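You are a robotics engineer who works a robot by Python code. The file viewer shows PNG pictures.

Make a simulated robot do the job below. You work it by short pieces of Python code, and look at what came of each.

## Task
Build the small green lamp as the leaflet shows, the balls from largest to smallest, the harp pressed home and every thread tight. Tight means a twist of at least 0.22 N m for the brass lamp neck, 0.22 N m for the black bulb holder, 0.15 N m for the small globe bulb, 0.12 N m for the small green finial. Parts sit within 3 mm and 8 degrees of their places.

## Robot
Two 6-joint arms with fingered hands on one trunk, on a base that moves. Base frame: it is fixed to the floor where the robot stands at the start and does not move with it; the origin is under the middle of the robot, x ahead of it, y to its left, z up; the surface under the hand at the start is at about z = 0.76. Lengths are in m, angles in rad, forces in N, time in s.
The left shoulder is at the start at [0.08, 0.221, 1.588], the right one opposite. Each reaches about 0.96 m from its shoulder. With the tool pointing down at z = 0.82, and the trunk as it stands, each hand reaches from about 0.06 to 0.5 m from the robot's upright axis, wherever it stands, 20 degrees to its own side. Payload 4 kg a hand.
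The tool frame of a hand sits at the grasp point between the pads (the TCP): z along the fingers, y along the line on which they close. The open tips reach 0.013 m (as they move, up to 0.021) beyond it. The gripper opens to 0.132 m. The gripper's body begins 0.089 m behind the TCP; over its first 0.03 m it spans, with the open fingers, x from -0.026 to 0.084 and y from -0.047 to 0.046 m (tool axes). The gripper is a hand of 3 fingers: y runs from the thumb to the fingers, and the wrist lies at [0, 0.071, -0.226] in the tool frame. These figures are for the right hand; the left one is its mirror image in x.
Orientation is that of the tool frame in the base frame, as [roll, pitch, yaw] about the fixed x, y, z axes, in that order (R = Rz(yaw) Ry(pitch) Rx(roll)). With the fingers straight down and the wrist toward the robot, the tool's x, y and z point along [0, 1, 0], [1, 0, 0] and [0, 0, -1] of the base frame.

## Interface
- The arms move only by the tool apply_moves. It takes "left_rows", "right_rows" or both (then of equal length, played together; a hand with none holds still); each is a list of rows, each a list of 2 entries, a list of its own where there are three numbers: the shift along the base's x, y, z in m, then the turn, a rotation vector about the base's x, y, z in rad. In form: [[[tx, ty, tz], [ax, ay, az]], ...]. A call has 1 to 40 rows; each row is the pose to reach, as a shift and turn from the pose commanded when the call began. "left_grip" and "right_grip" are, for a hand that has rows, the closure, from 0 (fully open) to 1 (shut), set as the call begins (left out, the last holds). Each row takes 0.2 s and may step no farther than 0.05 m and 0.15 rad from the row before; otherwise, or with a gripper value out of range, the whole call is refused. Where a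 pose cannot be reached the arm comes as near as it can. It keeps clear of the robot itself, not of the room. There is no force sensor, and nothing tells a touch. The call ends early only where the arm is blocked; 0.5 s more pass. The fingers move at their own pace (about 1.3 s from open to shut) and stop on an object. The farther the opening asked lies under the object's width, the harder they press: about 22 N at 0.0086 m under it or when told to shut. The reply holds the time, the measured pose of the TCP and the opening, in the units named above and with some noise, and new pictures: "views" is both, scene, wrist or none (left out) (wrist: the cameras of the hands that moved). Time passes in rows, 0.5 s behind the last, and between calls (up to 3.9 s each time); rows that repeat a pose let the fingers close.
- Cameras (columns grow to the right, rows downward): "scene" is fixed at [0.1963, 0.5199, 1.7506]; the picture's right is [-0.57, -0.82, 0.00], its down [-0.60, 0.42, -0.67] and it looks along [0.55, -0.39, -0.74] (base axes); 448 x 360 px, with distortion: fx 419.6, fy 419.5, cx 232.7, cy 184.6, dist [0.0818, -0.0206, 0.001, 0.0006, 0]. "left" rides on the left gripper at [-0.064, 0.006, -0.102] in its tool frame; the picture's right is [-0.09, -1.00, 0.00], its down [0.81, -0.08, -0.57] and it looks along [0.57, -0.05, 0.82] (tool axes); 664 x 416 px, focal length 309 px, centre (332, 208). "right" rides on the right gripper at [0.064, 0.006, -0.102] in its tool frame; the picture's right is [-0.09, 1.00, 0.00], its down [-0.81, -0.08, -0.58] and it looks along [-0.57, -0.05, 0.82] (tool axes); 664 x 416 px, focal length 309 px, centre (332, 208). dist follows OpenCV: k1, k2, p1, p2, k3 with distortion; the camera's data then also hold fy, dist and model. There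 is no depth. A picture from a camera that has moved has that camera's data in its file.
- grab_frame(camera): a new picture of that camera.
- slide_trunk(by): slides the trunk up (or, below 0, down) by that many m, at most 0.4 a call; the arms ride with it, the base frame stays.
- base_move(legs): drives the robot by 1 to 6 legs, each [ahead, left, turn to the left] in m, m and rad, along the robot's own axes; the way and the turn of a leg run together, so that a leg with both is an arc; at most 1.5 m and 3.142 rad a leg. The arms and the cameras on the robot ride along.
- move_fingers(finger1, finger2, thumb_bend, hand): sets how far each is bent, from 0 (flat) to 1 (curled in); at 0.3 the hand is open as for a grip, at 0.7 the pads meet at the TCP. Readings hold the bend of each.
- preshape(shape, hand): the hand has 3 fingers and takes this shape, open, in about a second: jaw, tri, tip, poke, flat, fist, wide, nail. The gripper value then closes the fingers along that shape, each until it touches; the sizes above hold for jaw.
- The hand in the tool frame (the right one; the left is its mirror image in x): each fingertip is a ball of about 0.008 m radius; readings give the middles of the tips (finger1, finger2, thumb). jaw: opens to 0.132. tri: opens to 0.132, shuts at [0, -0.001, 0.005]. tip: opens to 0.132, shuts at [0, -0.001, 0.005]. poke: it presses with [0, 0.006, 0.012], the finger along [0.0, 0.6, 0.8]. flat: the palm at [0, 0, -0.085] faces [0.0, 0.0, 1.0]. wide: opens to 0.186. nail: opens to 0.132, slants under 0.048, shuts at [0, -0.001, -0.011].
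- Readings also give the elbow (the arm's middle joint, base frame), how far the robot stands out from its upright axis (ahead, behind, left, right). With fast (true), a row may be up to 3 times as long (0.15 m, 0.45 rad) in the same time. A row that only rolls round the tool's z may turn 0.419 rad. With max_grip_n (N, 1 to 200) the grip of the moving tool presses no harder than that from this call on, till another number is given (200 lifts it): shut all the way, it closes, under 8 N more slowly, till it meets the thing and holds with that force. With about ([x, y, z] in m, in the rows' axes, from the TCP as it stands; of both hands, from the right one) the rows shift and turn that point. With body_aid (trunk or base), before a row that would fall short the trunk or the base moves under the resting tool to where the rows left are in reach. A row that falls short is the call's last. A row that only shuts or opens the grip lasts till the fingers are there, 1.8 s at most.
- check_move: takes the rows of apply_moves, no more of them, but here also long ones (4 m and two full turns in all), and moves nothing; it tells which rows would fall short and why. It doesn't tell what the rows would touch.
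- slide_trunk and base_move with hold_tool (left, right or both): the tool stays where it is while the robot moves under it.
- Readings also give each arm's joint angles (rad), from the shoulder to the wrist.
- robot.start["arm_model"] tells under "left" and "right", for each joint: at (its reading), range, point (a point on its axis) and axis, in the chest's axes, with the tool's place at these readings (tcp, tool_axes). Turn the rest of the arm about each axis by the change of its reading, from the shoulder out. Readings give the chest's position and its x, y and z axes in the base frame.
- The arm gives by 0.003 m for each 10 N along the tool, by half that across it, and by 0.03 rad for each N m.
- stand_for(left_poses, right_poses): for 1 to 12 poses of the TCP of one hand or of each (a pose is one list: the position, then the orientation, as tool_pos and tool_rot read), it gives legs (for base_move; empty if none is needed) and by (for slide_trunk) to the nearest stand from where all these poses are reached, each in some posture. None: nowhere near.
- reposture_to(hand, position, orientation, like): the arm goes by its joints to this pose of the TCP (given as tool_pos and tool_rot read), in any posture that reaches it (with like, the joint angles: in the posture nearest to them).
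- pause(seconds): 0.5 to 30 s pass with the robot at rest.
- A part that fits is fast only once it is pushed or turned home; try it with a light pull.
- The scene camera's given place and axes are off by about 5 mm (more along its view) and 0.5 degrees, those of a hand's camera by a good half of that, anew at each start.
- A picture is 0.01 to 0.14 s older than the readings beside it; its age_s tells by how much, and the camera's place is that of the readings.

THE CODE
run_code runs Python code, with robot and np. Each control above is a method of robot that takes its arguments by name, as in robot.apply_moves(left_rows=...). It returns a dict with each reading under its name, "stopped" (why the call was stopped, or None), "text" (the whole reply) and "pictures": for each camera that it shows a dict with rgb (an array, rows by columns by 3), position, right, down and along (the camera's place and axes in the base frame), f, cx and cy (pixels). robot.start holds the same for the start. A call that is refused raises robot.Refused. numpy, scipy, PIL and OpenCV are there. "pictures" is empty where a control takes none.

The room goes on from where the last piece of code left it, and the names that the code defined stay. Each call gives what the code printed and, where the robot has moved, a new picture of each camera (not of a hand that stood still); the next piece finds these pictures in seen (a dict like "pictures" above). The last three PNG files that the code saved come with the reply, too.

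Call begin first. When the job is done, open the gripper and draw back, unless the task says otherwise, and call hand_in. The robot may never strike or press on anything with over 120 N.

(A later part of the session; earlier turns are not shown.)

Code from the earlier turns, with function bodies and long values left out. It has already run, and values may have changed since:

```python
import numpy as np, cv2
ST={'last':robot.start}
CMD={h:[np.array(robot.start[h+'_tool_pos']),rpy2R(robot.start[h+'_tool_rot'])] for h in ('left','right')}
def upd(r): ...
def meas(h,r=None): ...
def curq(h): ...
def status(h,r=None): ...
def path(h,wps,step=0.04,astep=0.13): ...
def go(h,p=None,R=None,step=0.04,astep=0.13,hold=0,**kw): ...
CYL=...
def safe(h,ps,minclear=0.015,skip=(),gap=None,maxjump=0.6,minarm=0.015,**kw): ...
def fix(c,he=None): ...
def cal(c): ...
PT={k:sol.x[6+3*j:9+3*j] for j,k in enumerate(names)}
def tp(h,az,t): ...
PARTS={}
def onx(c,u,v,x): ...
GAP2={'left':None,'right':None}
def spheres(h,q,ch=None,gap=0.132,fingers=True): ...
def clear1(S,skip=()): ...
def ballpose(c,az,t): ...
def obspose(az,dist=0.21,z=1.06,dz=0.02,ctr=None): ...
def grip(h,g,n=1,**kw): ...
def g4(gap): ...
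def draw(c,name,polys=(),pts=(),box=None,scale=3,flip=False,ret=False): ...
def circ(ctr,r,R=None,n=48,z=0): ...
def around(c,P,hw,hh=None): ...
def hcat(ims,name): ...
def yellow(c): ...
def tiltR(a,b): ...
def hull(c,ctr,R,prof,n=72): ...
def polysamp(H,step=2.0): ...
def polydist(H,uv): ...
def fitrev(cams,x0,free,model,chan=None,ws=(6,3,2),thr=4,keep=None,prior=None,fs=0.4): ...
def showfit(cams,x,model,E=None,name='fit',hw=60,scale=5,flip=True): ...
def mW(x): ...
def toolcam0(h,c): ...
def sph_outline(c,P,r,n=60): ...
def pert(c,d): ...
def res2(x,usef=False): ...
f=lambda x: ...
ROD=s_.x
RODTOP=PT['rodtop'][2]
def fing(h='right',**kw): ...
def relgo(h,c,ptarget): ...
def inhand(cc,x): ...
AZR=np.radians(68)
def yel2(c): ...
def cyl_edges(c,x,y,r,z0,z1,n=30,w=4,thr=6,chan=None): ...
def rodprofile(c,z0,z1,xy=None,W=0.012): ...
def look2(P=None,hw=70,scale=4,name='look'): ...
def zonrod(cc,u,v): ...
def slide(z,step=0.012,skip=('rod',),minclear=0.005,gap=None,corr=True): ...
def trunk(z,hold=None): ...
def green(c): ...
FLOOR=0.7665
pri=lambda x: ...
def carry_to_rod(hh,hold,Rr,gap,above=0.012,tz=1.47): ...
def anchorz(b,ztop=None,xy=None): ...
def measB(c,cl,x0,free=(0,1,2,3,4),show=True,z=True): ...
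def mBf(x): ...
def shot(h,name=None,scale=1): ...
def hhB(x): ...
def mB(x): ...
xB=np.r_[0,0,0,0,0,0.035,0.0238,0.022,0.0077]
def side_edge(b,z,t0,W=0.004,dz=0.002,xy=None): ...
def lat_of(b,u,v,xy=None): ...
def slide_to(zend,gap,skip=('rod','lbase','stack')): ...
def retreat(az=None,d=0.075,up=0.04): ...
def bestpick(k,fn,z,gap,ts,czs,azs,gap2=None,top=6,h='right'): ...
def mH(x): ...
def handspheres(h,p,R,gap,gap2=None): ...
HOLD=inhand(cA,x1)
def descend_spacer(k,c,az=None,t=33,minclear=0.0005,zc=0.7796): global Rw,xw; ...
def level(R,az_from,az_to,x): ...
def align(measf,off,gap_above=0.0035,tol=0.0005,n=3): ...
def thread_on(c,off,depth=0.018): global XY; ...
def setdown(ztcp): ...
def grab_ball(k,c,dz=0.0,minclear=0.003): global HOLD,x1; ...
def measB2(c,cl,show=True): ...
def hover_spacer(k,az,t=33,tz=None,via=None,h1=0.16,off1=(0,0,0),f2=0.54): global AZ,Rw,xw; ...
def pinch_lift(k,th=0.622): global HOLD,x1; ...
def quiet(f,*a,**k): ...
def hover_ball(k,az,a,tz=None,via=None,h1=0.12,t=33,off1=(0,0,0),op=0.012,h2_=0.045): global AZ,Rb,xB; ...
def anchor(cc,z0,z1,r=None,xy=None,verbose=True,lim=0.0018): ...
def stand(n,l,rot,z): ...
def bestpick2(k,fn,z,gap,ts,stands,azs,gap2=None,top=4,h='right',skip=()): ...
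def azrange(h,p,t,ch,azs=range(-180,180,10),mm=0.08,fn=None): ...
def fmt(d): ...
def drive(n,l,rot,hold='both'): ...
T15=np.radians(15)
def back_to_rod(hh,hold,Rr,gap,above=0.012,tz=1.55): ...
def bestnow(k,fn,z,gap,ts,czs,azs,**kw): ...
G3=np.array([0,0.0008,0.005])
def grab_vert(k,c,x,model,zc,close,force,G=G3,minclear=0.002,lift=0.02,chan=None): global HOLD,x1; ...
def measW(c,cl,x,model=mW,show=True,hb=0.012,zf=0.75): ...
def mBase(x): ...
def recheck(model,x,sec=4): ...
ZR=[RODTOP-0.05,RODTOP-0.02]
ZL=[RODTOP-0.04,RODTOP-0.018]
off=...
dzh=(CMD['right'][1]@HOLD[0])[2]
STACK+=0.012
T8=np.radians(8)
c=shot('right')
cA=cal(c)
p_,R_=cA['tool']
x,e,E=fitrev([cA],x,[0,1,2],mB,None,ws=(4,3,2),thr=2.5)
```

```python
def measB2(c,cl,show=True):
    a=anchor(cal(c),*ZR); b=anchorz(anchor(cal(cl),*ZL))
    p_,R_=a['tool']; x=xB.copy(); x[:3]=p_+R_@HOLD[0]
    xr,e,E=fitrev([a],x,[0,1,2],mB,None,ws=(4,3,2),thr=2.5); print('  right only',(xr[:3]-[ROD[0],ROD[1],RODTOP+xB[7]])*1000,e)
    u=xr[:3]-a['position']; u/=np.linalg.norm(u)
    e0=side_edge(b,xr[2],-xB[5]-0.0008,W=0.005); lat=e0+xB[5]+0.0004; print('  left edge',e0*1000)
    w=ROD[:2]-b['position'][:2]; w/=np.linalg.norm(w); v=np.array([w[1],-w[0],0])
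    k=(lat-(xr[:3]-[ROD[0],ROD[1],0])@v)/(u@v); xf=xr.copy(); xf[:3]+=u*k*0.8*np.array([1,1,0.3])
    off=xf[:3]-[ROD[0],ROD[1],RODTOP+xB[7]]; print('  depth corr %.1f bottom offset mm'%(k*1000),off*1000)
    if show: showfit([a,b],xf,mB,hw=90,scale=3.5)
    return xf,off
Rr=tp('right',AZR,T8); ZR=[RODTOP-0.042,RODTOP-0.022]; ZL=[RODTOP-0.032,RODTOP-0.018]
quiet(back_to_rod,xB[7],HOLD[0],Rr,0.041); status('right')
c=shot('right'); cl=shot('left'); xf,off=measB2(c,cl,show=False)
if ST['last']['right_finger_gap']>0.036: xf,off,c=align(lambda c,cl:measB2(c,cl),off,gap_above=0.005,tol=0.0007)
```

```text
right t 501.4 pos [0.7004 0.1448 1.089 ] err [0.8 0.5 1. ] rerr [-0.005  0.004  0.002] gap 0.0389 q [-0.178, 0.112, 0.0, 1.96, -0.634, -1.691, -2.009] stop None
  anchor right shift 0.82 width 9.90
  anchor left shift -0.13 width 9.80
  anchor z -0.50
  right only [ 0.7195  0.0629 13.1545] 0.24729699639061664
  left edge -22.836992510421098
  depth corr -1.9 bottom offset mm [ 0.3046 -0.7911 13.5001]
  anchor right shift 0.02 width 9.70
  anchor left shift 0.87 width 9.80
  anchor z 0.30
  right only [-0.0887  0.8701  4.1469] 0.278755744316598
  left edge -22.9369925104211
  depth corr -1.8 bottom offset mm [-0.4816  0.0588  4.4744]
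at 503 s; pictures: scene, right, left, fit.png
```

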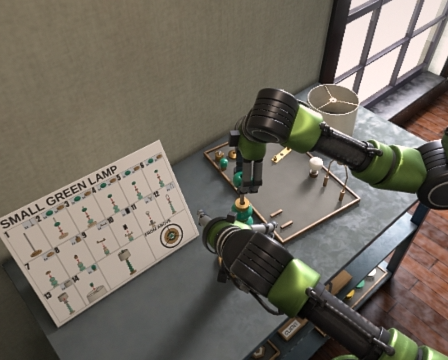

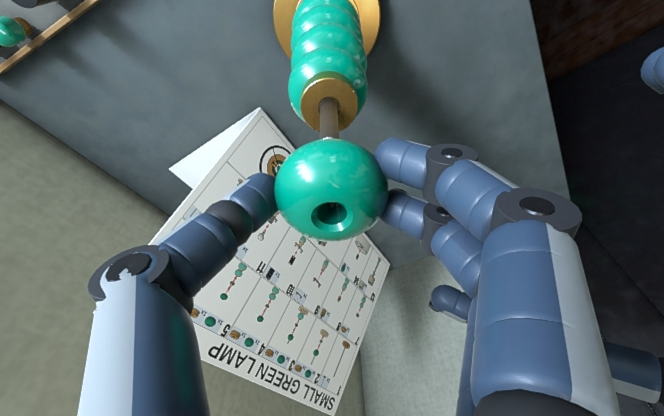

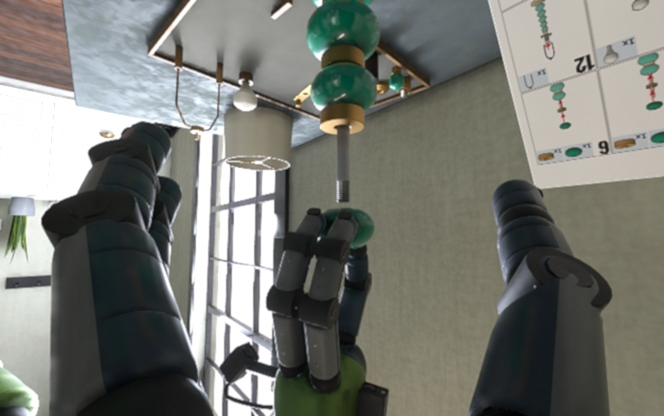

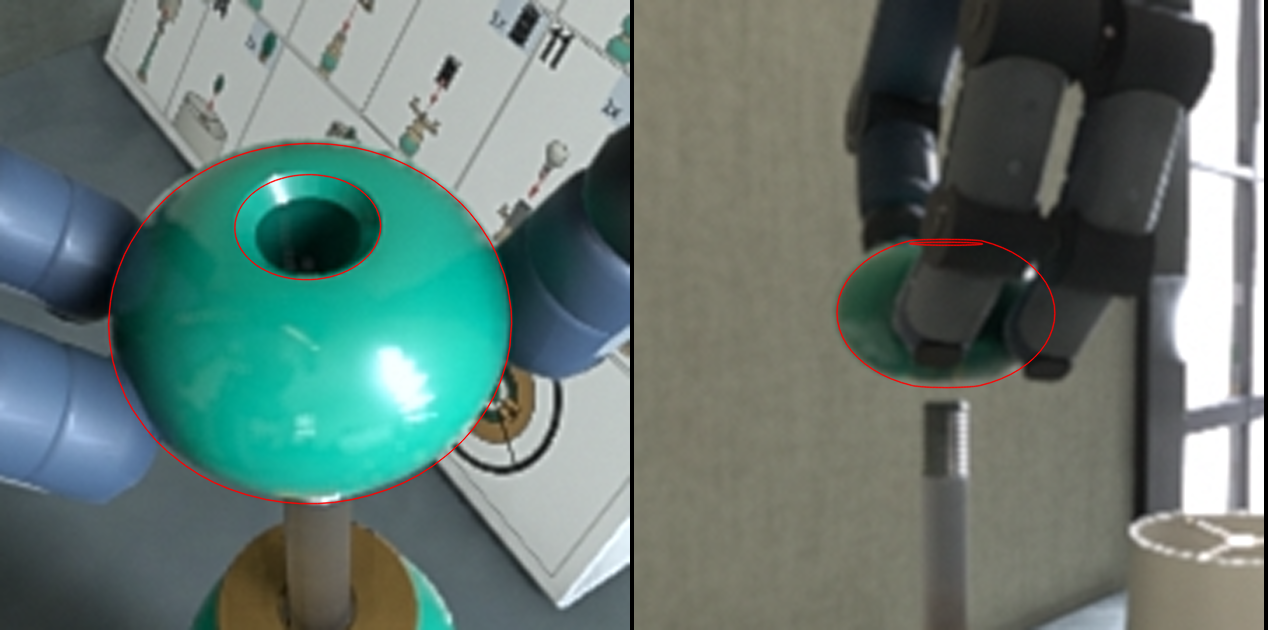

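```python
thread_on(c,off,depth=0.02)
dzh=(CMD['right'][1]@HOLD[0])[2]
quiet(slide_to,STACK+xB[7]-dzh+0.005,0.041,skip=('lbase','stack','stack2','stack3')); setdown(STACK+xB[7]-dzh-0.001)
grip('right',g4(0.06))
p0=CMD['right'][0]; safe('right',path('right',[(p0+[0,0,0.06],None,0.015),(p0+[0.03,-0.07,0.06],None)]),skip=('stack2',),minclear=0.003)
STACK+=2*xB[7]; CYL['stack4']=[ROD[0],ROD[1],0.023,STACK]; CYL.pop('stack2'); print(STACK)
cl=shot('left'); b=cal(cl); draw(b,'a1',box=around(b,[ROD[0],ROD[1],1.03],70),scale=6,flip=True)
safe('right',path('right',[((0.80,-0.03,1.04),None),((0.93,-0.08,0.95),tp('right',np.radians(40),T15))]))
trunk(1.47,hold='both'); trunk(1.285,hold='right')
Rv=tp('right',np.radians(35),np.radians(35)); safe('right',path('right',[((1.02,-0.06,0.845),Rv)]),minclear=0.01)
N1=shot('right'); draw(cal(N1),'a2',box=(200,40,480,250),scale=4,flip=True)
```

```text
right t 504.3 pos [0.6989 0.145  1.0709] err [-0.9 -0.   0.9] rerr [-0.004  0.005  0.002] gap 0.0389 q [-0.178, 0.093, 0.0, 1.922, -0.628, -1.646, -1.976] stop None
right t 505.0 pos [0.7006 0.1446 1.0652] err [ 0.8 -0.4  0.2] rerr [-0.004  0.005  0.004] gap 0.0389 q [-0.176, 0.091, 0.0, 1.913, -0.628, -1.634, -1.97] stop None
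right t 506.1 pos [0.6996 0.1462 1.0542] err [-0.2  1.2 -0.8] rerr [-0.004  0.005  0.002] gap 0.0388 q [-0.178, 0.082, 0.0, 1.888, -0.628, -1.611, -1.951] stop None
right t 508.3 pos [0.6991 0.1439 1.0224] err [-0.4 -1.   0.7] rerr [-0.005  0.004  0.004] gap 0.039 q [-0.178, 0.059, 0.0, 1.819, -0.628, -1.534, -1.895] stop None
chk right n=6 ikerr 0.0000 margin 0.35 jump 0.09 clear 0.013 ('f2nailtip', 'rod', 4) arms 0.063 ('f1j1', 'other-f2tip', 0) qend [ 0.01  0.03  2.02 -0.56 -1.58 -2.13]
1.0338408457519104
chk right n=9 ikerr 0.0000 margin 0.49 jump 0.15 clear 0.050 ('f2nailtip', 'stack4', 0) arms 0.144 ('f2j2', 'other-f2nailtip', 0) qend [ 0.5   0.27  1.31 -0.58 -1.1  -1.8 ]
trunk [0.1718, -0.0563, 1.4722] None
trunk [0.1719, -0.0565, 1.2836] None
chk right n=4 ikerr 0.0000 margin 0.40 jump 0.16 clear 0.022 ('f1nailtip', 'fin', 3) arms 0.214 ('upper', 'other-f2nailtip', 0) qend [ 0.54  0.38  1.54 -0.46 -1.15 -1.75]
at 521 s; pictures: scene, right, left, a1.png, a2.png
```

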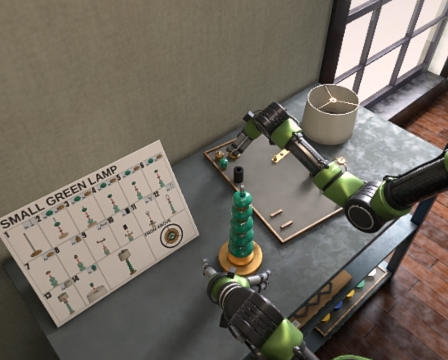

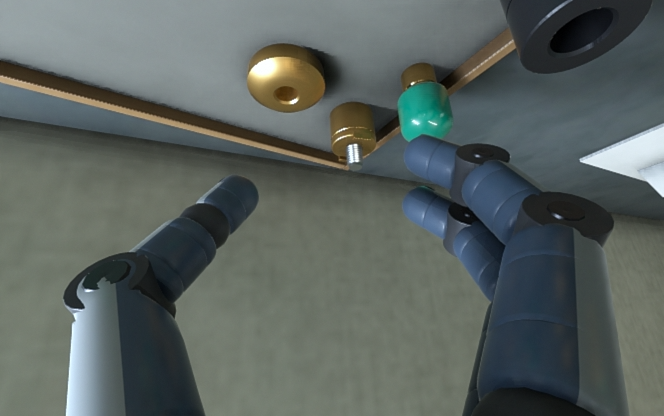

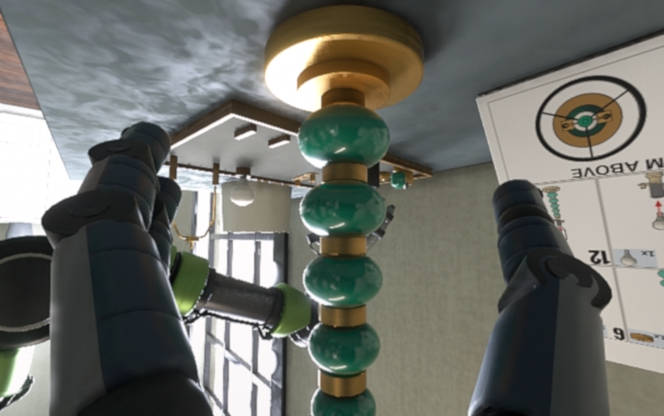

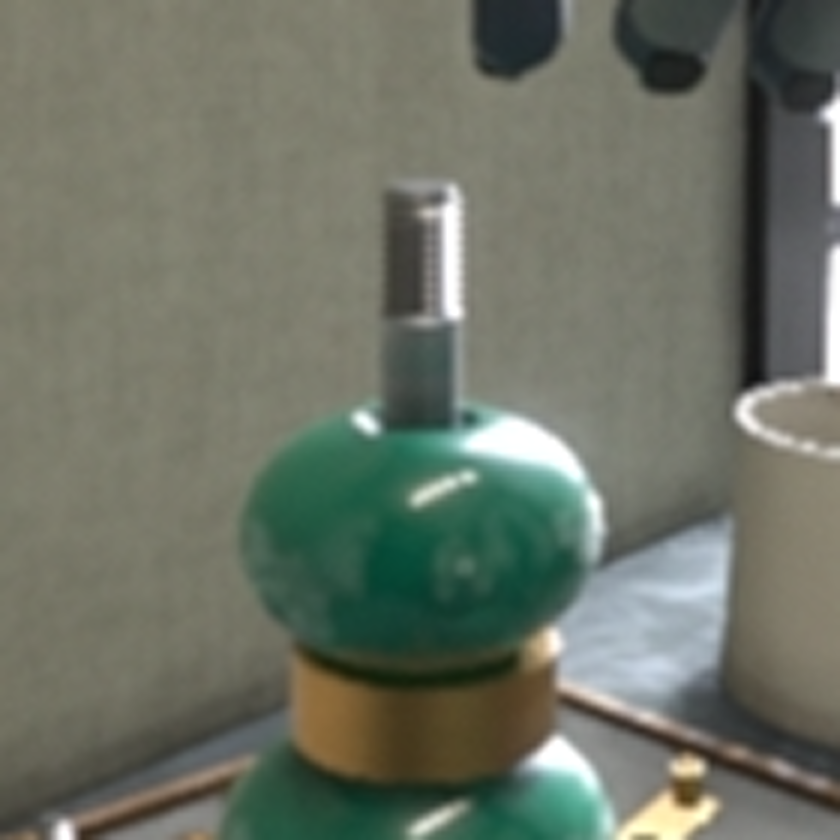

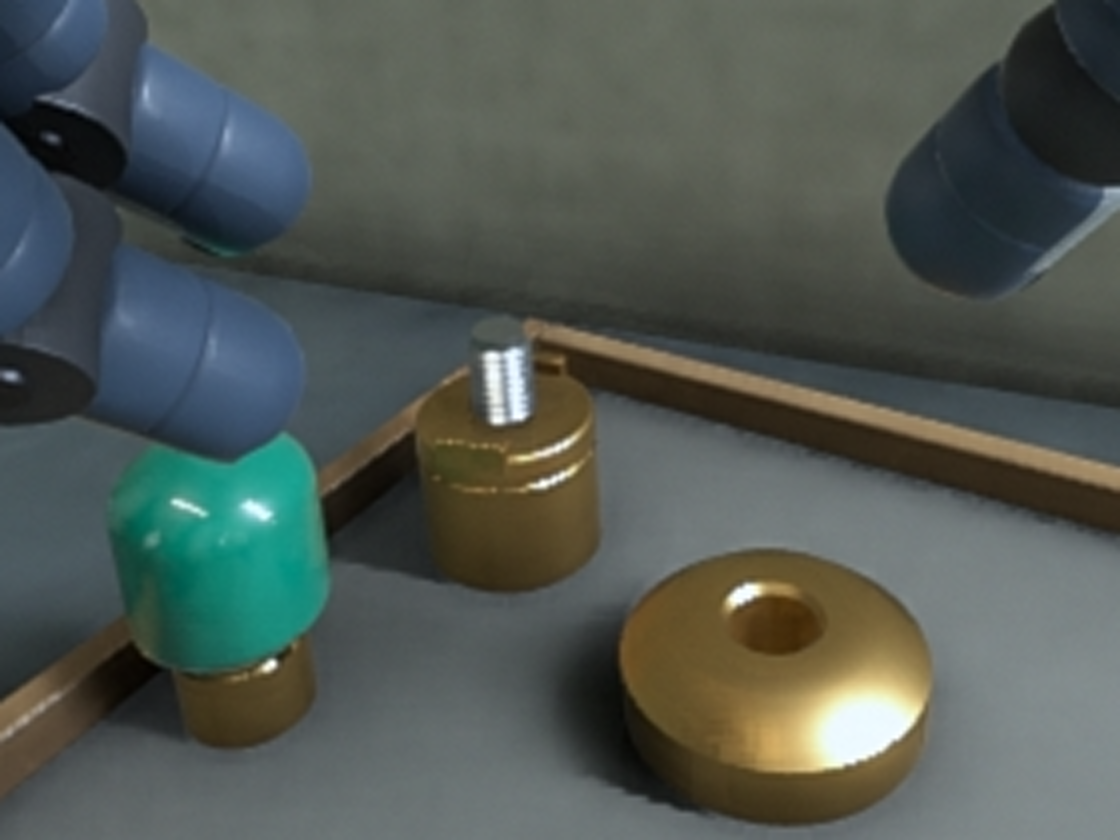

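```python
cN=cal(N1)
def mC(x): # x,y,zbottom,ta,tb,r,h1,r2,h2,rh
    r,h1,r2,h2,rh=x[5:10]; return x[:3],tiltR(x[3],x[4]),[([(r,0),(r,h1),(r2,h2)],True),([(r,h1)],False),([(rh,h2)],False)]
def mN(x): # body + stud
    r,h,rs,hs=x[5:9]; return x[:3],tiltR(x[3],x[4]),[([(r,0),(r,h)],True),([(rs,h),(rs,hs)],True)]
def mF(x):
    r0,h0,r,h1,h2,h3,r3=x[5:12]; return x[:3],tiltR(x[3],x[4]),[([(r-0.003,h0),(r,h1),(r,h2),(r3,h3)],True),([(r0,0),(r0,h0)],True)]
xC,e,E=fitrev([cN],[*PT['cap'][:2],FLOOR,0,0,0.02,0.009,0.011,0.0155,0.0065],[0,1,5,6,7,8,9],mC,None,ws=(6,4,3,2)); print(xC,e)
xN,e,E=fitrev([cN],[1.0585,-0.0182,FLOOR,0,0,0.014,0.023,0.005,0.036],[0,1,5,6,7,8],mN,None,ws=(6,4,3,2)); print(xN,e)
xF,e,E=fitrev([cN],[1.012,-0.005,FLOOR,0,0,0.009,0.012,0.013,0.016,0.034,0.041,0.005],[0,1,5,7,8,9,10],mF,None,ws=(6,4,3,2)); print(xF,e)
ims=[]
for x,m in ((xC,mC),(xN,mN),(xF,mF)):
    ctr,R,ps=m(x); P=ctr+[0,0,0.015]; I=draw(cN,None,box=around(cN,P,50),scale=4.4,ret=True); u0,v0=[max(int(a),0) for a in around(cN,P,50)[:2]]
    for prof,uc in ps: H=(hull(cN,ctr,R,prof)-[u0,v0]+.5)*4.4-.5; cv2.polylines(I,[np.round(H*8).astype(np.int32)],True,(255,0,0),1,cv2.LINE_AA,3)
    ims.append(I[::-1,::-1])
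hcat(ims,'fit')
```

```text
[ 1.043  -0.0689  0.7665  0.      0.      0.0201  0.0082  0.0139  0.0134  0.0068] 0.09186187571339133
[ 1.056  -0.0186  0.7665  0.      0.      0.0138  0.0231  0.0032  0.0384] 0.21357137612231258
[ 1.0109 -0.0043  0.7665  0.      0.      0.0105  0.012   0.0131  0.0152  0.0331  0.0373  0.005 ] 0.3243567769793714
at 521 s; pictures: fit.png
```

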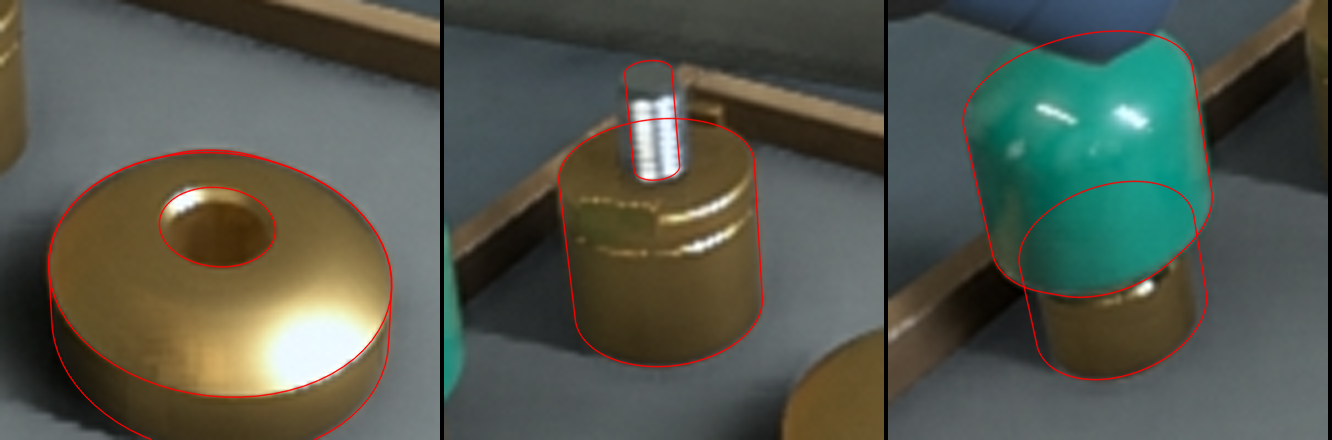

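```python
PARTS['cap']=[xC[0],xC[1],0.0202,0.781]; PARTS['neck']=[1.057,-0.0185,0.0145,0.805]; PARTS['fin']=[1.0112,-0.0045,0.0135,0.808]
AZ=np.radians(70); Rw=tp('right',AZ,0); pw=np.array([xC[0],xC[1],0.7795])-Rw@G3
grip('right',g4(0.050),max_grip_n=5)
safe('right',path('right',[((1.02,-0.08,0.86),tp('right',np.radians(55),0.2)),(pw+[0,0,0.06],Rw),(pw+[0,0,0.035],Rw,0.015)]),minclear=0.004); status('right')
c=shot('right'); cA=cal(c); xC,e,_=fitrev([cA],xC,[0,1],mC,None,ws=(5,3,2)); print(xC,e); N2=c
draw(cA,'a2',[circ(xC[:3]+[0,0,xC[6]],xC[5])],box=(120,20,560,330),scale=3,flip=True)
```

```text
chk right n=10 ikerr 0.0000 margin 0.44 jump 0.12 clear 0.022 ('f2tip', 'fin', 9) arms 0.222 ('upper', 'other-f2nailtip', 0) qend [ 0.52  0.71  1.04 -0.38 -1.16 -2.54]
right t 524.5 pos [ 1.0429 -0.0702  0.8196] err [-0.8 -1.   0.1] rerr [-0.002 -0.002  0.004] gap 0.0513 q [0.522, 0.691, 0.0, 1.072, -0.377, -1.164, -2.548] stop None
[ 1.0439 -0.07    0.7665  0.      0.      0.0201  0.0082  0.0139  0.0134  0.0068] 0.11880939158652382
at 524 s; pictures: scene, right, a2.png
```

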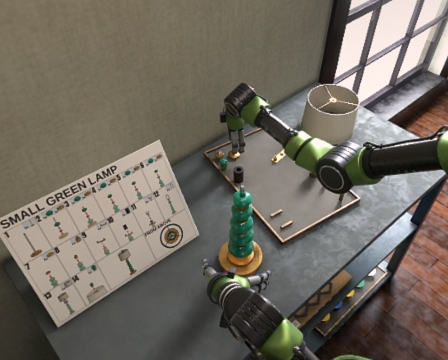

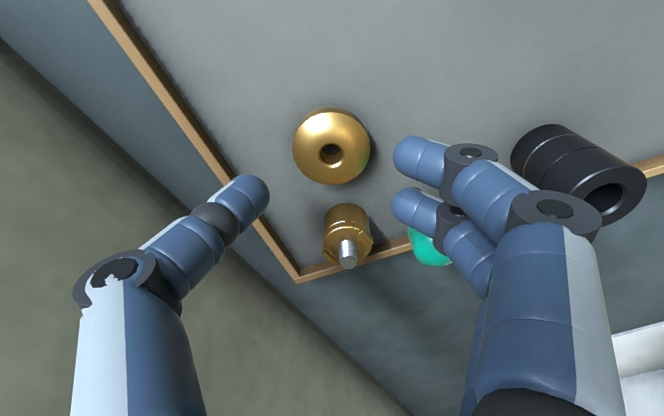

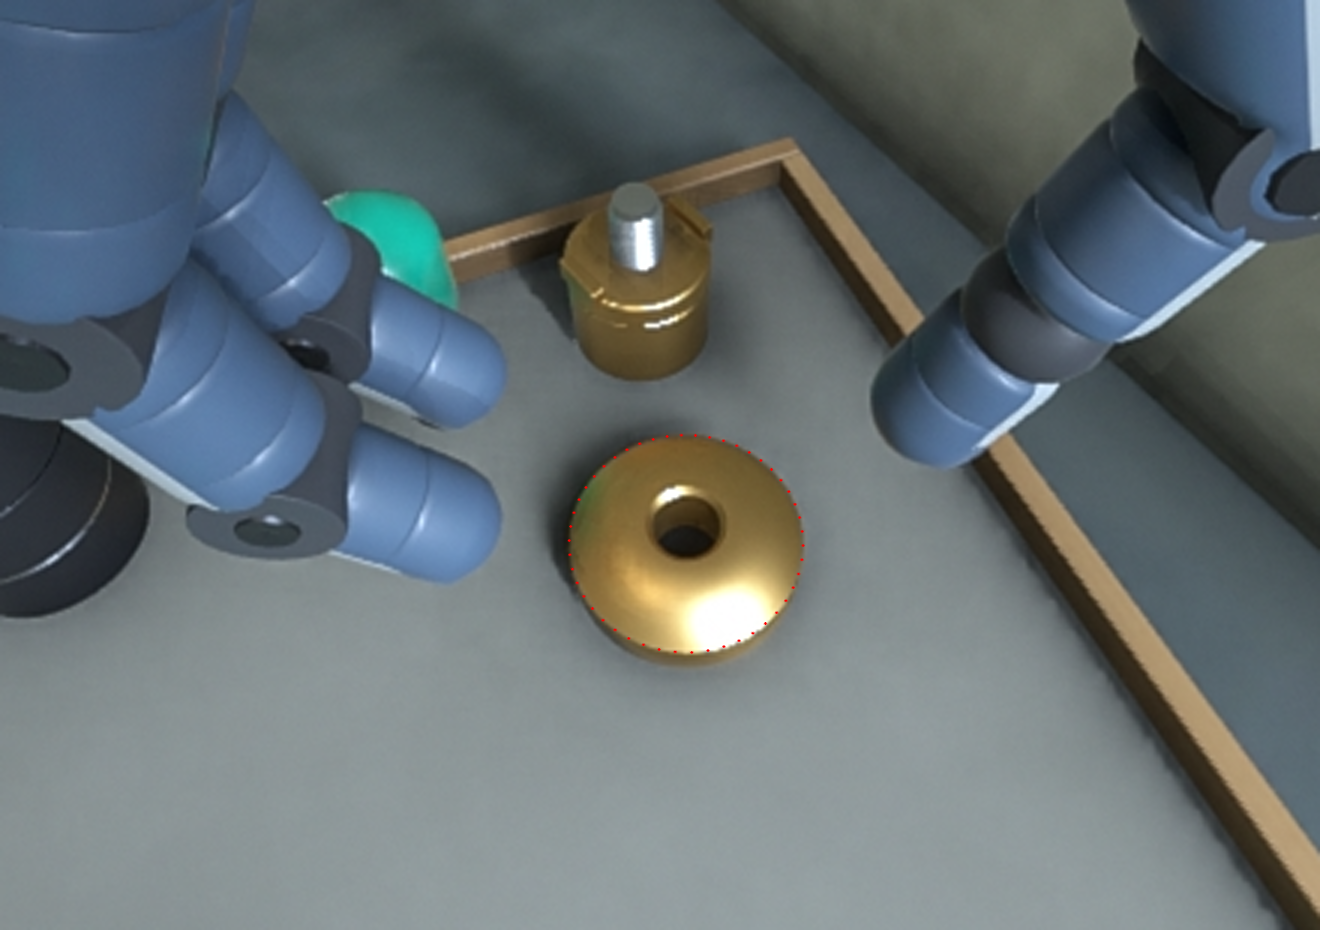

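```python
pc=relgo('right',c,np.array([xC[0],xC[1],0.7796])-Rw@G3)
safe('right',path('right',[(pc+[0,0,0.008],None,0.01),(pc,None,0.003)]),skip=('cap','floor'),minclear=0.003); status('right')
r=grip('right',g4(0.031),n=2,max_grip_n=5); print(r['right_finger_gap'],r['right_fingertips'])
d=np.array([0.95,-0.105,0])-[xC[0],xC[1],0]
safe('right',path('right',[(CMD['right'][0]+d*0.2,None,0.006)]),skip=('cap','floor'),minclear=0.003); status('right'); c=shot('right','a1')
if ST['last']['right_finger_gap']>0.032:
    safe('right',path('right',[(CMD['right'][0]+d*0.8,None,0.01)]),skip=('cap','floor'),minclear=0.003); status('right')
    grip('right',g4(0.05)); go('right',CMD['right'][0]+[0,0,0.04],step=0.01)
    PARTS['cap'][:2]=[0.95,-0.105]; xC[:2]=[0.95,-0.105]
    c=shot('right'); cA=cal(c); xC,e,_=fitrev([cA],xC,[0,1],mC,None,ws=(8,5,3,2)); print(xC,e); showfit([cA],xC,mC,hw=100,scale=3)
```

```text
chk right n=6 ikerr 0.0000 margin 0.47 jump 0.05 clear 0.013 ('thdist', 'rim1', 5) arms 0.232 ('upper', 'other-f2nailtip', 0) qend [ 0.52  0.7   0.95 -0.4  -1.07 -2.5 ]
right t 526.1 pos [ 1.0457 -0.07    0.7856] err [ 1.4 -0.5 -0.2] rerr [-0.002 -0.002  0.002] gap 0.0513 q [0.524, 0.691, 0.0, 0.976, -0.393, -1.073, -2.506] stop None
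0.0293 [[0.0118, 0.0225, 0.0057], [-0.0116, 0.0236, 0.0047], [-0.0002, -0.0217, 0.0039]]
chk right n=4 ikerr 0.0000 margin 0.48 jump 0.03 clear 0.019 ('f2j2', 'fin', 0) arms 0.225 ('upper', 'other-f2nailtip', 3) qend [ 0.52  0.63  1.07 -0.39 -1.11 -2.53]
right t 529.4 pos [ 1.0269 -0.0763  0.7852] err [ 1.3  0.2 -0.6] rerr [-0.001 -0.008  0.001] gap 0.0318 q [0.529, 0.62, 0.0, 1.1, -0.382, -1.117, -2.534] stop None
at 529 s; pictures: scene, right, a1.png
```

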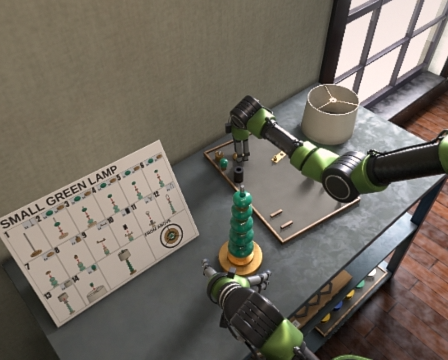

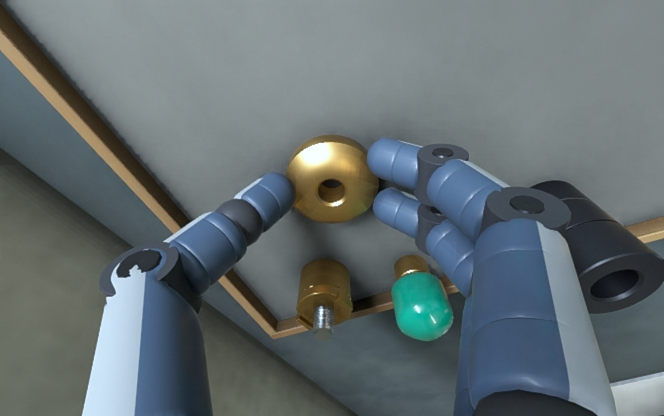

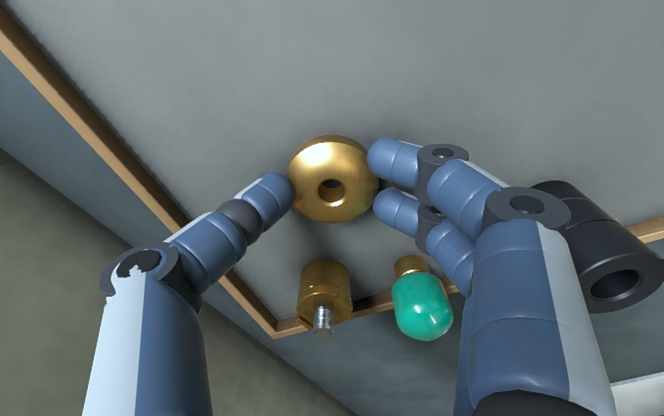

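```python
safe('right',path('right',[(CMD['right'][0]+d*0.8,None,0.01)]),skip=('cap','floor'),minclear=0.003); status('right')
grip('right',g4(0.05)); go('right',CMD['right'][0]+[0,0,0.05],step=0.01)
PARTS['cap'][:2]=[0.95,-0.105]; xC[:2]=[0.95,-0.105]
c=shot('right'); cA=cal(c); xC,e,_=fitrev([cA],xC,[0,1],mC,None,ws=(8,5,3,2)); print(xC,e); PARTS['cap'][:2]=xC[:2]
safe('right',path('right',[(CMD['right'][0]+[0,0,0.03],tp('right',np.radians(88),0))]))
r=upd(robot.preshape(shape='nail',hand='right'))
for g in (0.036,0.048):
    r=grip('right',g4(g),n=2); print(g,r['right_fingertips'],r['right_finger_gap'],r['right_bend'])
c=shot('right','a1',2)
```

```text
chk right n=9 ikerr 0.0000 margin 0.39 jump 0.05 clear 0.023 ('f2mid', 'hol', 3) arms 0.219 ('upper', 'other-f2nailtip', 4) qend [ 0.55  0.39  1.47 -0.35 -1.25 -2.61]
right t 531.9 pos [ 0.9513 -0.1041  0.787 ] err [0.8 0.4 1.2] rerr [-0.001 -0.008  0.003] gap 0.0317 q [0.552, 0.382, 0.0, 1.485, -0.346, -1.246, -2.615] stop None
[ 0.9511 -0.1018  0.7665  0.      0.      0.0201  0.0082  0.0139  0.0134  0.0068] 0.17839318504624657
chk right n=3 ikerr 0.0000 margin 0.01 jump 0.11 clear 0.050 ('thnailtip', 'cap', 0) arms 0.224 ('upper', 'other-f2nailtip', 0) qend [ 0.59  0.43  1.64 -0.11 -1.39 -2.99]
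0.036 [[0.0121, 0.0258, -0.0105], [-0.0118, 0.0271, -0.0111], [0.0001, -0.0275, -0.0119]] 0.0364 [0.64, 0.63, 0.48]
0.048 [[0.0121, 0.0321, -0.0094], [-0.0123, 0.0323, -0.0107], [0.0001, -0.0329, -0.0117]] 0.048 [0.59, 0.59, 0.48]
at 540 s; pictures: scene, right, a1.png
```

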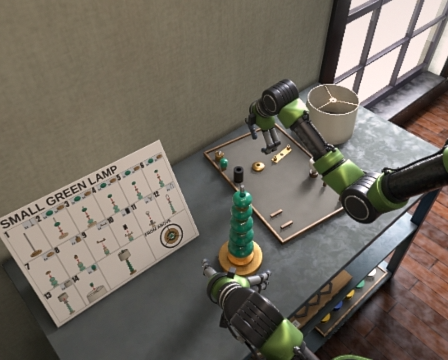

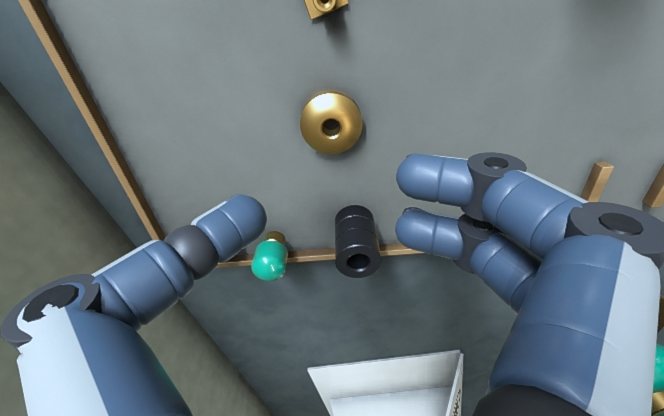

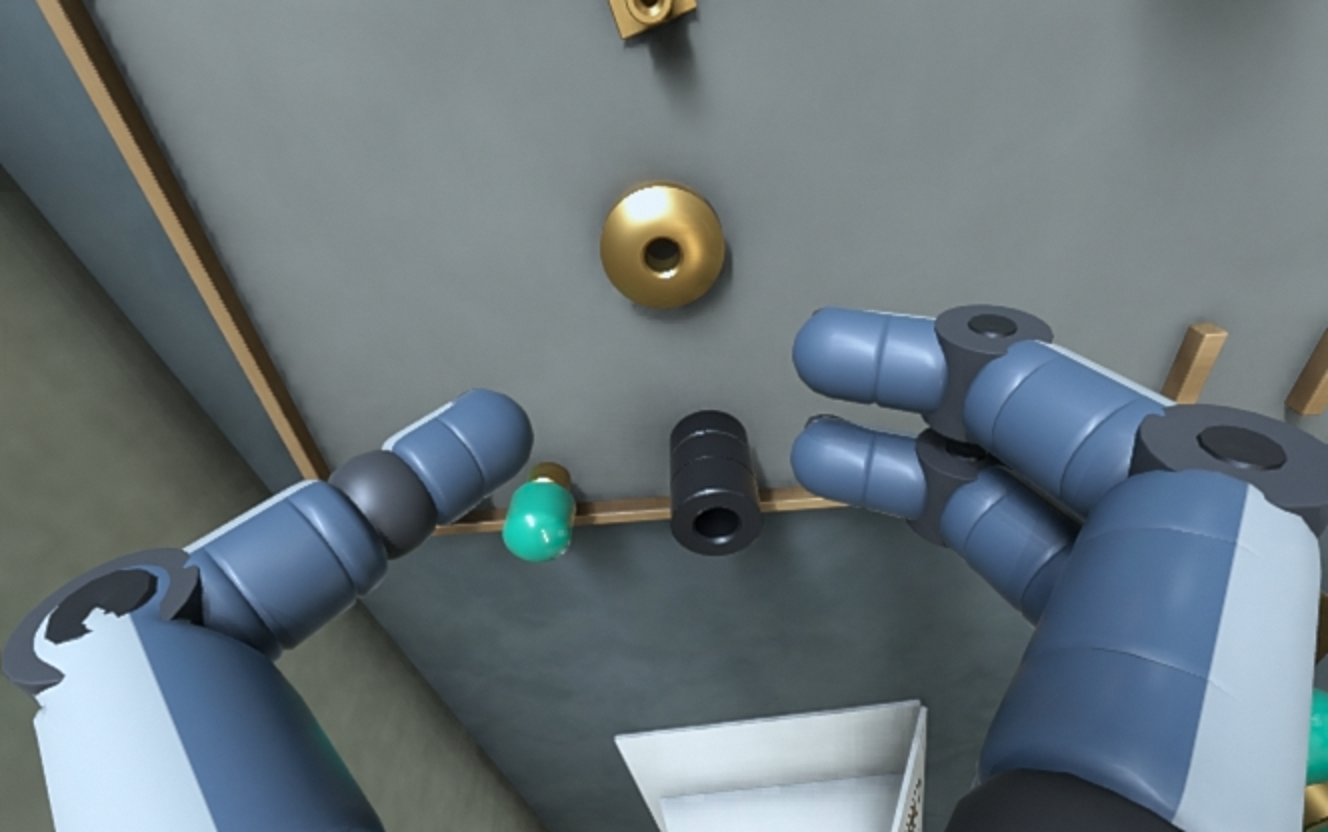

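```python
tc=fix(toolcam0('right',c)); print(onx(tc,495,163,0.022),onx(tc,621,224,0.024),onx(tc,190,250,0),onx(tc,55,300,0.012))
SHAPE={'right':'jaw','left':'jaw'}; _hs2=handspheres
def handspheres(h,p,R,gap,gap2=None):
    if SHAPE[h]!='nail': return _hs2(h,p,R,gap,gap2)
    S=[s_ for s_ in _hs2(h,p,R,gap,gap2) if s_[2] in('palm','hand','cam')]; sx=1 if h=='right' else -1
    tip=np.array([gap/2+0.008,-0.0105]); j2=tip+[0.021,-0.012]; j1=np.array([gap/2+0.037,-0.054]); b=np.array([0.035,-0.085])
    for x,sg,nm in [(0.012*sx,1,'f1'),(-0.012*sx,1,'f2'),(0,-1,'th')]:
        for yz,r,k in [(tip,0.0095,'tip'),((tip+j2)/2,0.009,'dist'),(j2,0.0105,'j2'),((j2+j1)/2,0.01,'mid'),(j1,0.013,'j1'),((j1+b)/2,0.012,'prox')]:
            S.append((p+R@np.array([x,sg*yz[0],yz[1]]),r,nm+k))
    return S
SHAPE['right']='nail'
AZ=np.radians(78); Rw=tp('right',AZ,0)
cA=cal(c); xC,e,_=fitrev([cA],xC,[0,1],mC,None,ws=(5,3,2))
GN=np.array([0,0.001,0.0]); pc=relgo('right',c,np.array([xC[0],xC[1],0.7735])-Rw@GN)
safe('right',path('right',[(pc+[0,0,0.04],Rw),(pc,None,0.008)]),skip=('cap','floor'),minclear=0.003); status('right')
c=shot('right'); cA=cal(c); xC,e,_=fitrev([cA],xC,[0,1],mC,None,ws=(5,3,2)); pc=relgo('right',c,np.array([xC[0],xC[1],0.7735])-Rw@GN); print(pc-CMD['right'][0])
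for z in (0.770,0.768,0.7665,0.765):
    go('right',pc+[0,0,z-0.7735],step=0.002,hold=1); print(z,end=' '); status('right')
    if meas('right')[0][2]>z+0.0017: break
c=shot('right','a1',2)
```

```text
[ 0.022   0.0502 -0.0232] [ 0.024   0.0603 -0.0559] [ 0.     -0.0475 -0.0266] [ 0.012  -0.0655 -0.0555]
chk right n=7 ikerr 0.0000 margin 0.12 jump 0.11 clear 0.026 ('thj2', 'table', 6) arms 0.224 ('upper', 'other-f2nailtip', 1) qend [ 0.56  0.38  1.45 -0.26 -1.18 -2.75]
right t 541.9 pos [ 0.951  -0.1021  0.7743] err [-0.6 -0.3 -0.2] rerr [-0.001 -0.004  0.003] gap 0.048 q [0.565, 0.37, 0.0, 1.47, -0.251, -1.182, -2.758] stop None
[ 0.0005  0.     -0.001 ]
0.77 right t 542.9 pos [ 0.9523 -0.1021  0.7697] err [ 0.3 -0.3 -0.2] rerr [-0.    -0.002  0.003] gap 0.048 q [0.565, 0.37, 0.0, 1.454, -0.253, -1.168, -2.754] stop None
0.768 right t 543.6 pos [ 0.9529 -0.1014  0.7667] err [ 0.9  0.4 -1.2] rerr [-0.001 -0.004  0.003] gap 0.048 q [0.565, 0.368, 0.0, 1.452, -0.255, -1.162, -2.752] stop None
0.7665 right t 544.1 pos [ 0.9518 -0.1016  0.7666] err [-0.2  0.2  0.2] rerr [-0.001 -0.004  0.003] gap 0.048 q [0.564, 0.368, 0.0, 1.449, -0.255, -1.157, -2.751] stop None
0.765 right t 544.5 pos [ 0.9519 -0.1016  0.7661] err [-0.1  0.2  1.2] rerr [ 0.001 -0.006  0.003] gap 0.048 q [0.564, 0.367, 0.0, 1.447, -0.255, -1.155, -2.751] stop None
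at 545 s; pictures: scene, right, a1.png
```

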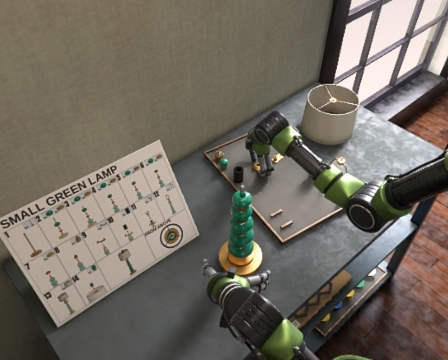

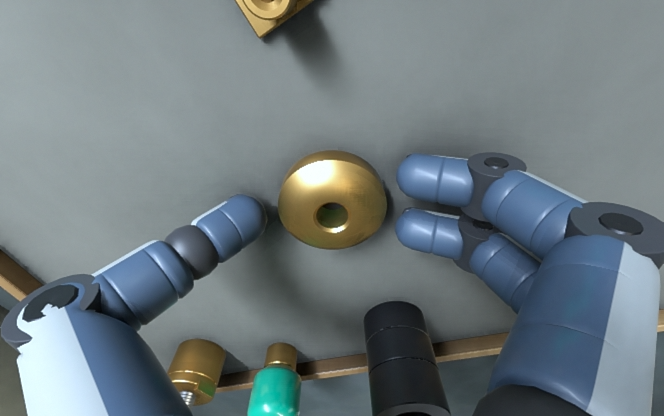

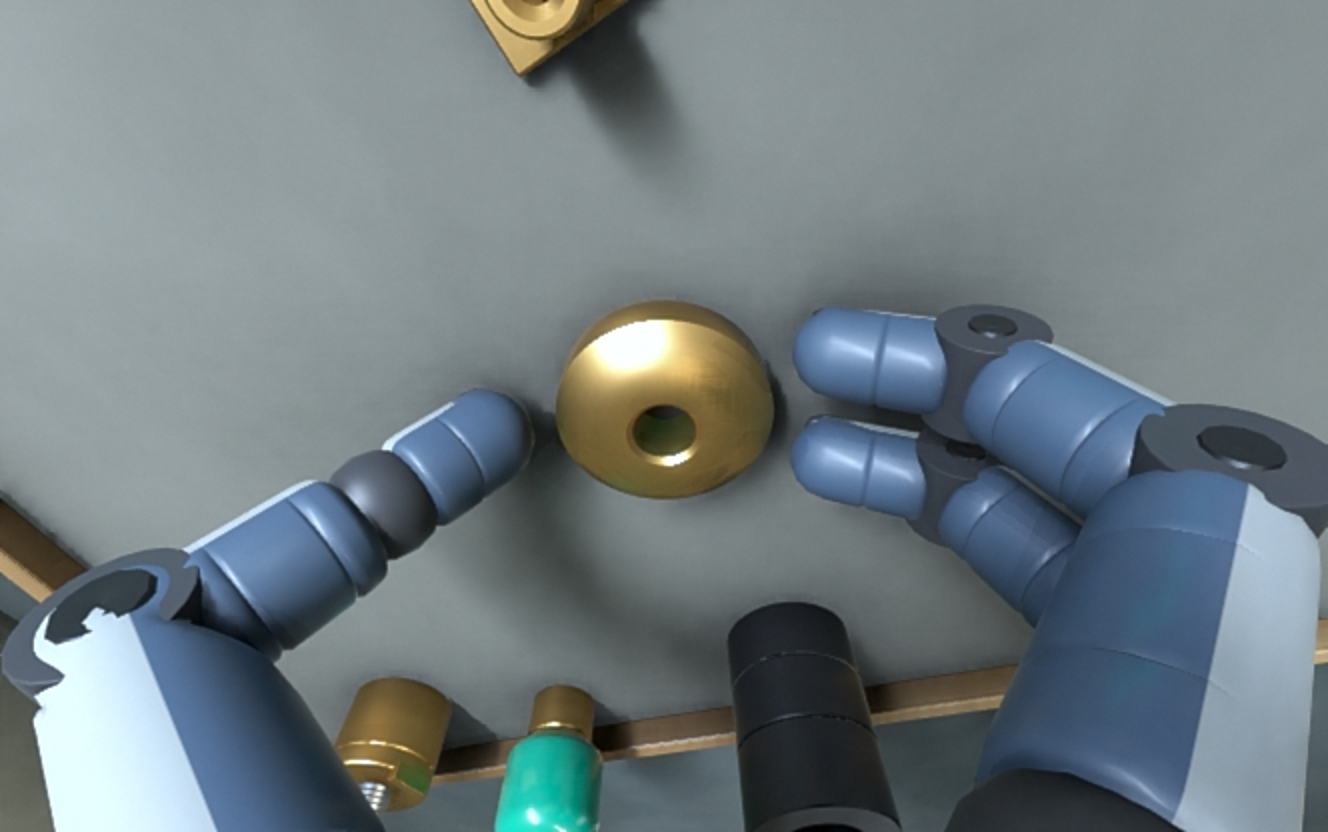

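```python
import inspect, time
status('right'); status('left')
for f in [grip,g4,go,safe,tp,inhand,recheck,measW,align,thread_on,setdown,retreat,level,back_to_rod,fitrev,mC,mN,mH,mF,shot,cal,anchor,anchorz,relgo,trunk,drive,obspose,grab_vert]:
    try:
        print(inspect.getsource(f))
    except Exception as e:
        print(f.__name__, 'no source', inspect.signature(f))
```

```text
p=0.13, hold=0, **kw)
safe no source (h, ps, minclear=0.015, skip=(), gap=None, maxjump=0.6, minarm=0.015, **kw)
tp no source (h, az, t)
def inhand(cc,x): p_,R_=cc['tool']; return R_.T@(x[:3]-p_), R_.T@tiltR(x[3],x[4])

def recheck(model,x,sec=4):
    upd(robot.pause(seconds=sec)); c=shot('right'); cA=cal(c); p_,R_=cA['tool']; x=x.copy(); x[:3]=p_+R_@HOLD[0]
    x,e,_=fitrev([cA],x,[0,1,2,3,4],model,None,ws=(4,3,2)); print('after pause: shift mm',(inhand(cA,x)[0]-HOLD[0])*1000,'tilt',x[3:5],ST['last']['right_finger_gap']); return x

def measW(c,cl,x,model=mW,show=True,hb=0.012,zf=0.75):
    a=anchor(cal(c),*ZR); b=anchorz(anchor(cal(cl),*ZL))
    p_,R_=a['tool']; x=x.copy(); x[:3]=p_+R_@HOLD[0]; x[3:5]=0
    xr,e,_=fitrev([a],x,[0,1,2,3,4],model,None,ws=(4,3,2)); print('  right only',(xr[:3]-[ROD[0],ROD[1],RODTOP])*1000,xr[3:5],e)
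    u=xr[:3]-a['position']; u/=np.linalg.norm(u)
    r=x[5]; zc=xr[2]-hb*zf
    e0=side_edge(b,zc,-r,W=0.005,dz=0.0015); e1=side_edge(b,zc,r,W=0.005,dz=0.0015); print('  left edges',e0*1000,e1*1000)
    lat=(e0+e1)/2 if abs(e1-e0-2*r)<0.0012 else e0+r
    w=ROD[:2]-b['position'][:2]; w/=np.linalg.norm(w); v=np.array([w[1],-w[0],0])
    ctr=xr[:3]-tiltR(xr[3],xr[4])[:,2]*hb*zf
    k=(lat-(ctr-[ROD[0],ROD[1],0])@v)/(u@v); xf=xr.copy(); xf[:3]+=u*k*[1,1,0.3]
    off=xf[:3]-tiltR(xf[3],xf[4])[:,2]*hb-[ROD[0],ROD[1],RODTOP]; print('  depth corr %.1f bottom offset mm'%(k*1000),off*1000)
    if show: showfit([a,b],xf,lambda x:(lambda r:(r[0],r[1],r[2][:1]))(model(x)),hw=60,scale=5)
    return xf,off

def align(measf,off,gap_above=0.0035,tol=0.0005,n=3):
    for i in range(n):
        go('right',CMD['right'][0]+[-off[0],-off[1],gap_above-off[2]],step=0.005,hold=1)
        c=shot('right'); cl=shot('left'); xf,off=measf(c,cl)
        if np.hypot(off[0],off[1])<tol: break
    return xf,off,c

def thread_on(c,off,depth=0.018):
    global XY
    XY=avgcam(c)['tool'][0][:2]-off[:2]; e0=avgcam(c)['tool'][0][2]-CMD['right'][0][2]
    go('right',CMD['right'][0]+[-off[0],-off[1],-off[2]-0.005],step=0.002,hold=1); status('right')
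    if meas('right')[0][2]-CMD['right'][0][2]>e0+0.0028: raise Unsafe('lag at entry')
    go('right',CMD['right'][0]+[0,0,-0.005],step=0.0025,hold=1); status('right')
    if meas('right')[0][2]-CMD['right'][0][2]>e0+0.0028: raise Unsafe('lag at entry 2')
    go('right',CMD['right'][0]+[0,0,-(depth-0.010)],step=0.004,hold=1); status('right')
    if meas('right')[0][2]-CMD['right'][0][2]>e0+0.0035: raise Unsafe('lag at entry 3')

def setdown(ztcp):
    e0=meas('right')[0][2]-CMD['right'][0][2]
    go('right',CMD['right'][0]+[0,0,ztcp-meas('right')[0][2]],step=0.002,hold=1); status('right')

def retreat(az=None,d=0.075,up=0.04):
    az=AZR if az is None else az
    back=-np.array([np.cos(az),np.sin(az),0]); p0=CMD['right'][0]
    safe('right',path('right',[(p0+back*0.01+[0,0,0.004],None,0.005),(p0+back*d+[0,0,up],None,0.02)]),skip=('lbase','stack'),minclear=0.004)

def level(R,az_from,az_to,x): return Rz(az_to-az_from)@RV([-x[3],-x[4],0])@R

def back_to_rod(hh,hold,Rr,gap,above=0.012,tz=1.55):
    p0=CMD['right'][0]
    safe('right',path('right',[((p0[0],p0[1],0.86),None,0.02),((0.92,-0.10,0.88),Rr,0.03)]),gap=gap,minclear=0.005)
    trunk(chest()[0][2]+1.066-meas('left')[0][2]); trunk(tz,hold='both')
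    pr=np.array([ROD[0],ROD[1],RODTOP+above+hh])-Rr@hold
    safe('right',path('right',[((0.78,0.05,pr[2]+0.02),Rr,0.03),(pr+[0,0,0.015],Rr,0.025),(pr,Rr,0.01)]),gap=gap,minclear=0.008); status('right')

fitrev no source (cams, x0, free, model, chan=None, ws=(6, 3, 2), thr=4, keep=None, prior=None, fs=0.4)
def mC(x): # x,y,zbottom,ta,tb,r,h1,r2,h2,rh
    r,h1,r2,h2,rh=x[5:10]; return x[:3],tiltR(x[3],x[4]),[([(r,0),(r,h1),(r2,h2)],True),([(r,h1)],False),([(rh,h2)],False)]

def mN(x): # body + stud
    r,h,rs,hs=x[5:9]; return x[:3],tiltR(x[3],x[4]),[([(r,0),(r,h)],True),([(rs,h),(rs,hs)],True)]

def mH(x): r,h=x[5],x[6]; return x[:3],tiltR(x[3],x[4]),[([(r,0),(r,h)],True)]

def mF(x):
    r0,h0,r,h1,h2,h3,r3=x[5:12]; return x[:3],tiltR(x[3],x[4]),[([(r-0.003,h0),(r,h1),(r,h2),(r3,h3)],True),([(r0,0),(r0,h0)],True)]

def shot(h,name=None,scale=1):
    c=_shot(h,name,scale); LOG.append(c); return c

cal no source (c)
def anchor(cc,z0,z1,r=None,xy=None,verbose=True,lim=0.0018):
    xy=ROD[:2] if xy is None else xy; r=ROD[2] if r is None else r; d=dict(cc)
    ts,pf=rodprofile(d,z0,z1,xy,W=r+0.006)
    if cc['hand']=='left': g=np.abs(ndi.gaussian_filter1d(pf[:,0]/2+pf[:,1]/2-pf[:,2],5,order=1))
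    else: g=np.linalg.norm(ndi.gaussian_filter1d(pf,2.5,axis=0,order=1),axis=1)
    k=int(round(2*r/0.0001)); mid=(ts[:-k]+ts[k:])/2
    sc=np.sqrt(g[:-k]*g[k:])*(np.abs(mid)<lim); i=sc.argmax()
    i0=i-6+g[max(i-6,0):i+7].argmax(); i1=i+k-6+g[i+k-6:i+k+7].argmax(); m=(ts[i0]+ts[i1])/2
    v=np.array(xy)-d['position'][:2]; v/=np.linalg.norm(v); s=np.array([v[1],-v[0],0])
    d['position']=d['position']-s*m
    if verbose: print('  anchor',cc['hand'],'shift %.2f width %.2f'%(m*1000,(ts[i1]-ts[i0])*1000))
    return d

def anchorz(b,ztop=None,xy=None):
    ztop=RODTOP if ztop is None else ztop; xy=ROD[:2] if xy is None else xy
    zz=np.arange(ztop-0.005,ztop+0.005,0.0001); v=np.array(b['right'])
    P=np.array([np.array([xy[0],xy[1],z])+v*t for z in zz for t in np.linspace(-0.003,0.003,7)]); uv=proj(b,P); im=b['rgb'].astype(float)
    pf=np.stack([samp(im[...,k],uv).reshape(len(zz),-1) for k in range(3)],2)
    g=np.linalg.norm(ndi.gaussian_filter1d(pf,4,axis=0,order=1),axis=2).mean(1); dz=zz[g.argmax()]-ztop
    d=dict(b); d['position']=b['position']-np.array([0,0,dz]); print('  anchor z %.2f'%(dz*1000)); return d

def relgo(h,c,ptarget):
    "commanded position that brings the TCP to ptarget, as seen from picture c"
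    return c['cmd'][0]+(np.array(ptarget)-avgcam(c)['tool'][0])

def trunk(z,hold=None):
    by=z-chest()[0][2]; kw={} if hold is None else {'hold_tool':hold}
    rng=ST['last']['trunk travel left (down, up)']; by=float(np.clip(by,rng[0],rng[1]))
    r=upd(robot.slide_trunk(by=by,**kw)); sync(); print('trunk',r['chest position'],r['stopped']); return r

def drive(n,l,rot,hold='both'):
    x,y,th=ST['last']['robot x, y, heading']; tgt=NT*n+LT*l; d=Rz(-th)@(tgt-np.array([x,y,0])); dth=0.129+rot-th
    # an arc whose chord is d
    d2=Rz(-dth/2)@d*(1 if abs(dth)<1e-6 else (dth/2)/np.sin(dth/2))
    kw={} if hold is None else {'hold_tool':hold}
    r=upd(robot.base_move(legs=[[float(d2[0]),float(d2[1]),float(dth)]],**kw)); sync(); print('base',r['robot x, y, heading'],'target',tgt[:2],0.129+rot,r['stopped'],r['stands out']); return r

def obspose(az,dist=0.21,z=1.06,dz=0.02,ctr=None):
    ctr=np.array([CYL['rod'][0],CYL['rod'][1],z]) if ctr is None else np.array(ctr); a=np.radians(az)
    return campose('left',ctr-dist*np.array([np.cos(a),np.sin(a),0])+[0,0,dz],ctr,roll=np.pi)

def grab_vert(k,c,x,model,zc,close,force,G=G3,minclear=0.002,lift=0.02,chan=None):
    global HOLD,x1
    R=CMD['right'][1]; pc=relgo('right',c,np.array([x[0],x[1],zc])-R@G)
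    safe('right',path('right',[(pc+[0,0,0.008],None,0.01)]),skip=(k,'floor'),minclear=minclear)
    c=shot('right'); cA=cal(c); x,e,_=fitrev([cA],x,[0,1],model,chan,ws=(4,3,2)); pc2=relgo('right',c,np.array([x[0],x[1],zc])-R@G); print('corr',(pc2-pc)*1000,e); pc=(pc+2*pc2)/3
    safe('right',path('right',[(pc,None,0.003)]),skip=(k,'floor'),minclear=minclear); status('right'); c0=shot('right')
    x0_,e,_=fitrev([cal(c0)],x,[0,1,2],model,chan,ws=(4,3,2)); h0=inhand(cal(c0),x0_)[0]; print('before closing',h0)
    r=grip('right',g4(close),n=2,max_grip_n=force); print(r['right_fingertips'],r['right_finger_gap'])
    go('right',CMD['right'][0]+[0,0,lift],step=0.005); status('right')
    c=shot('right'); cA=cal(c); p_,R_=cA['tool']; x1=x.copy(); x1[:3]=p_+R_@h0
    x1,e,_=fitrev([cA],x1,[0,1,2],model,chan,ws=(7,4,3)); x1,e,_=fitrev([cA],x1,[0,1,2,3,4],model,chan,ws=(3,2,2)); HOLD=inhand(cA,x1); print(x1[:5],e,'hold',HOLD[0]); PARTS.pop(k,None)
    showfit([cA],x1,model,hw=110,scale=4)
at 545 s; pictures: none, as the robot has not moved
```

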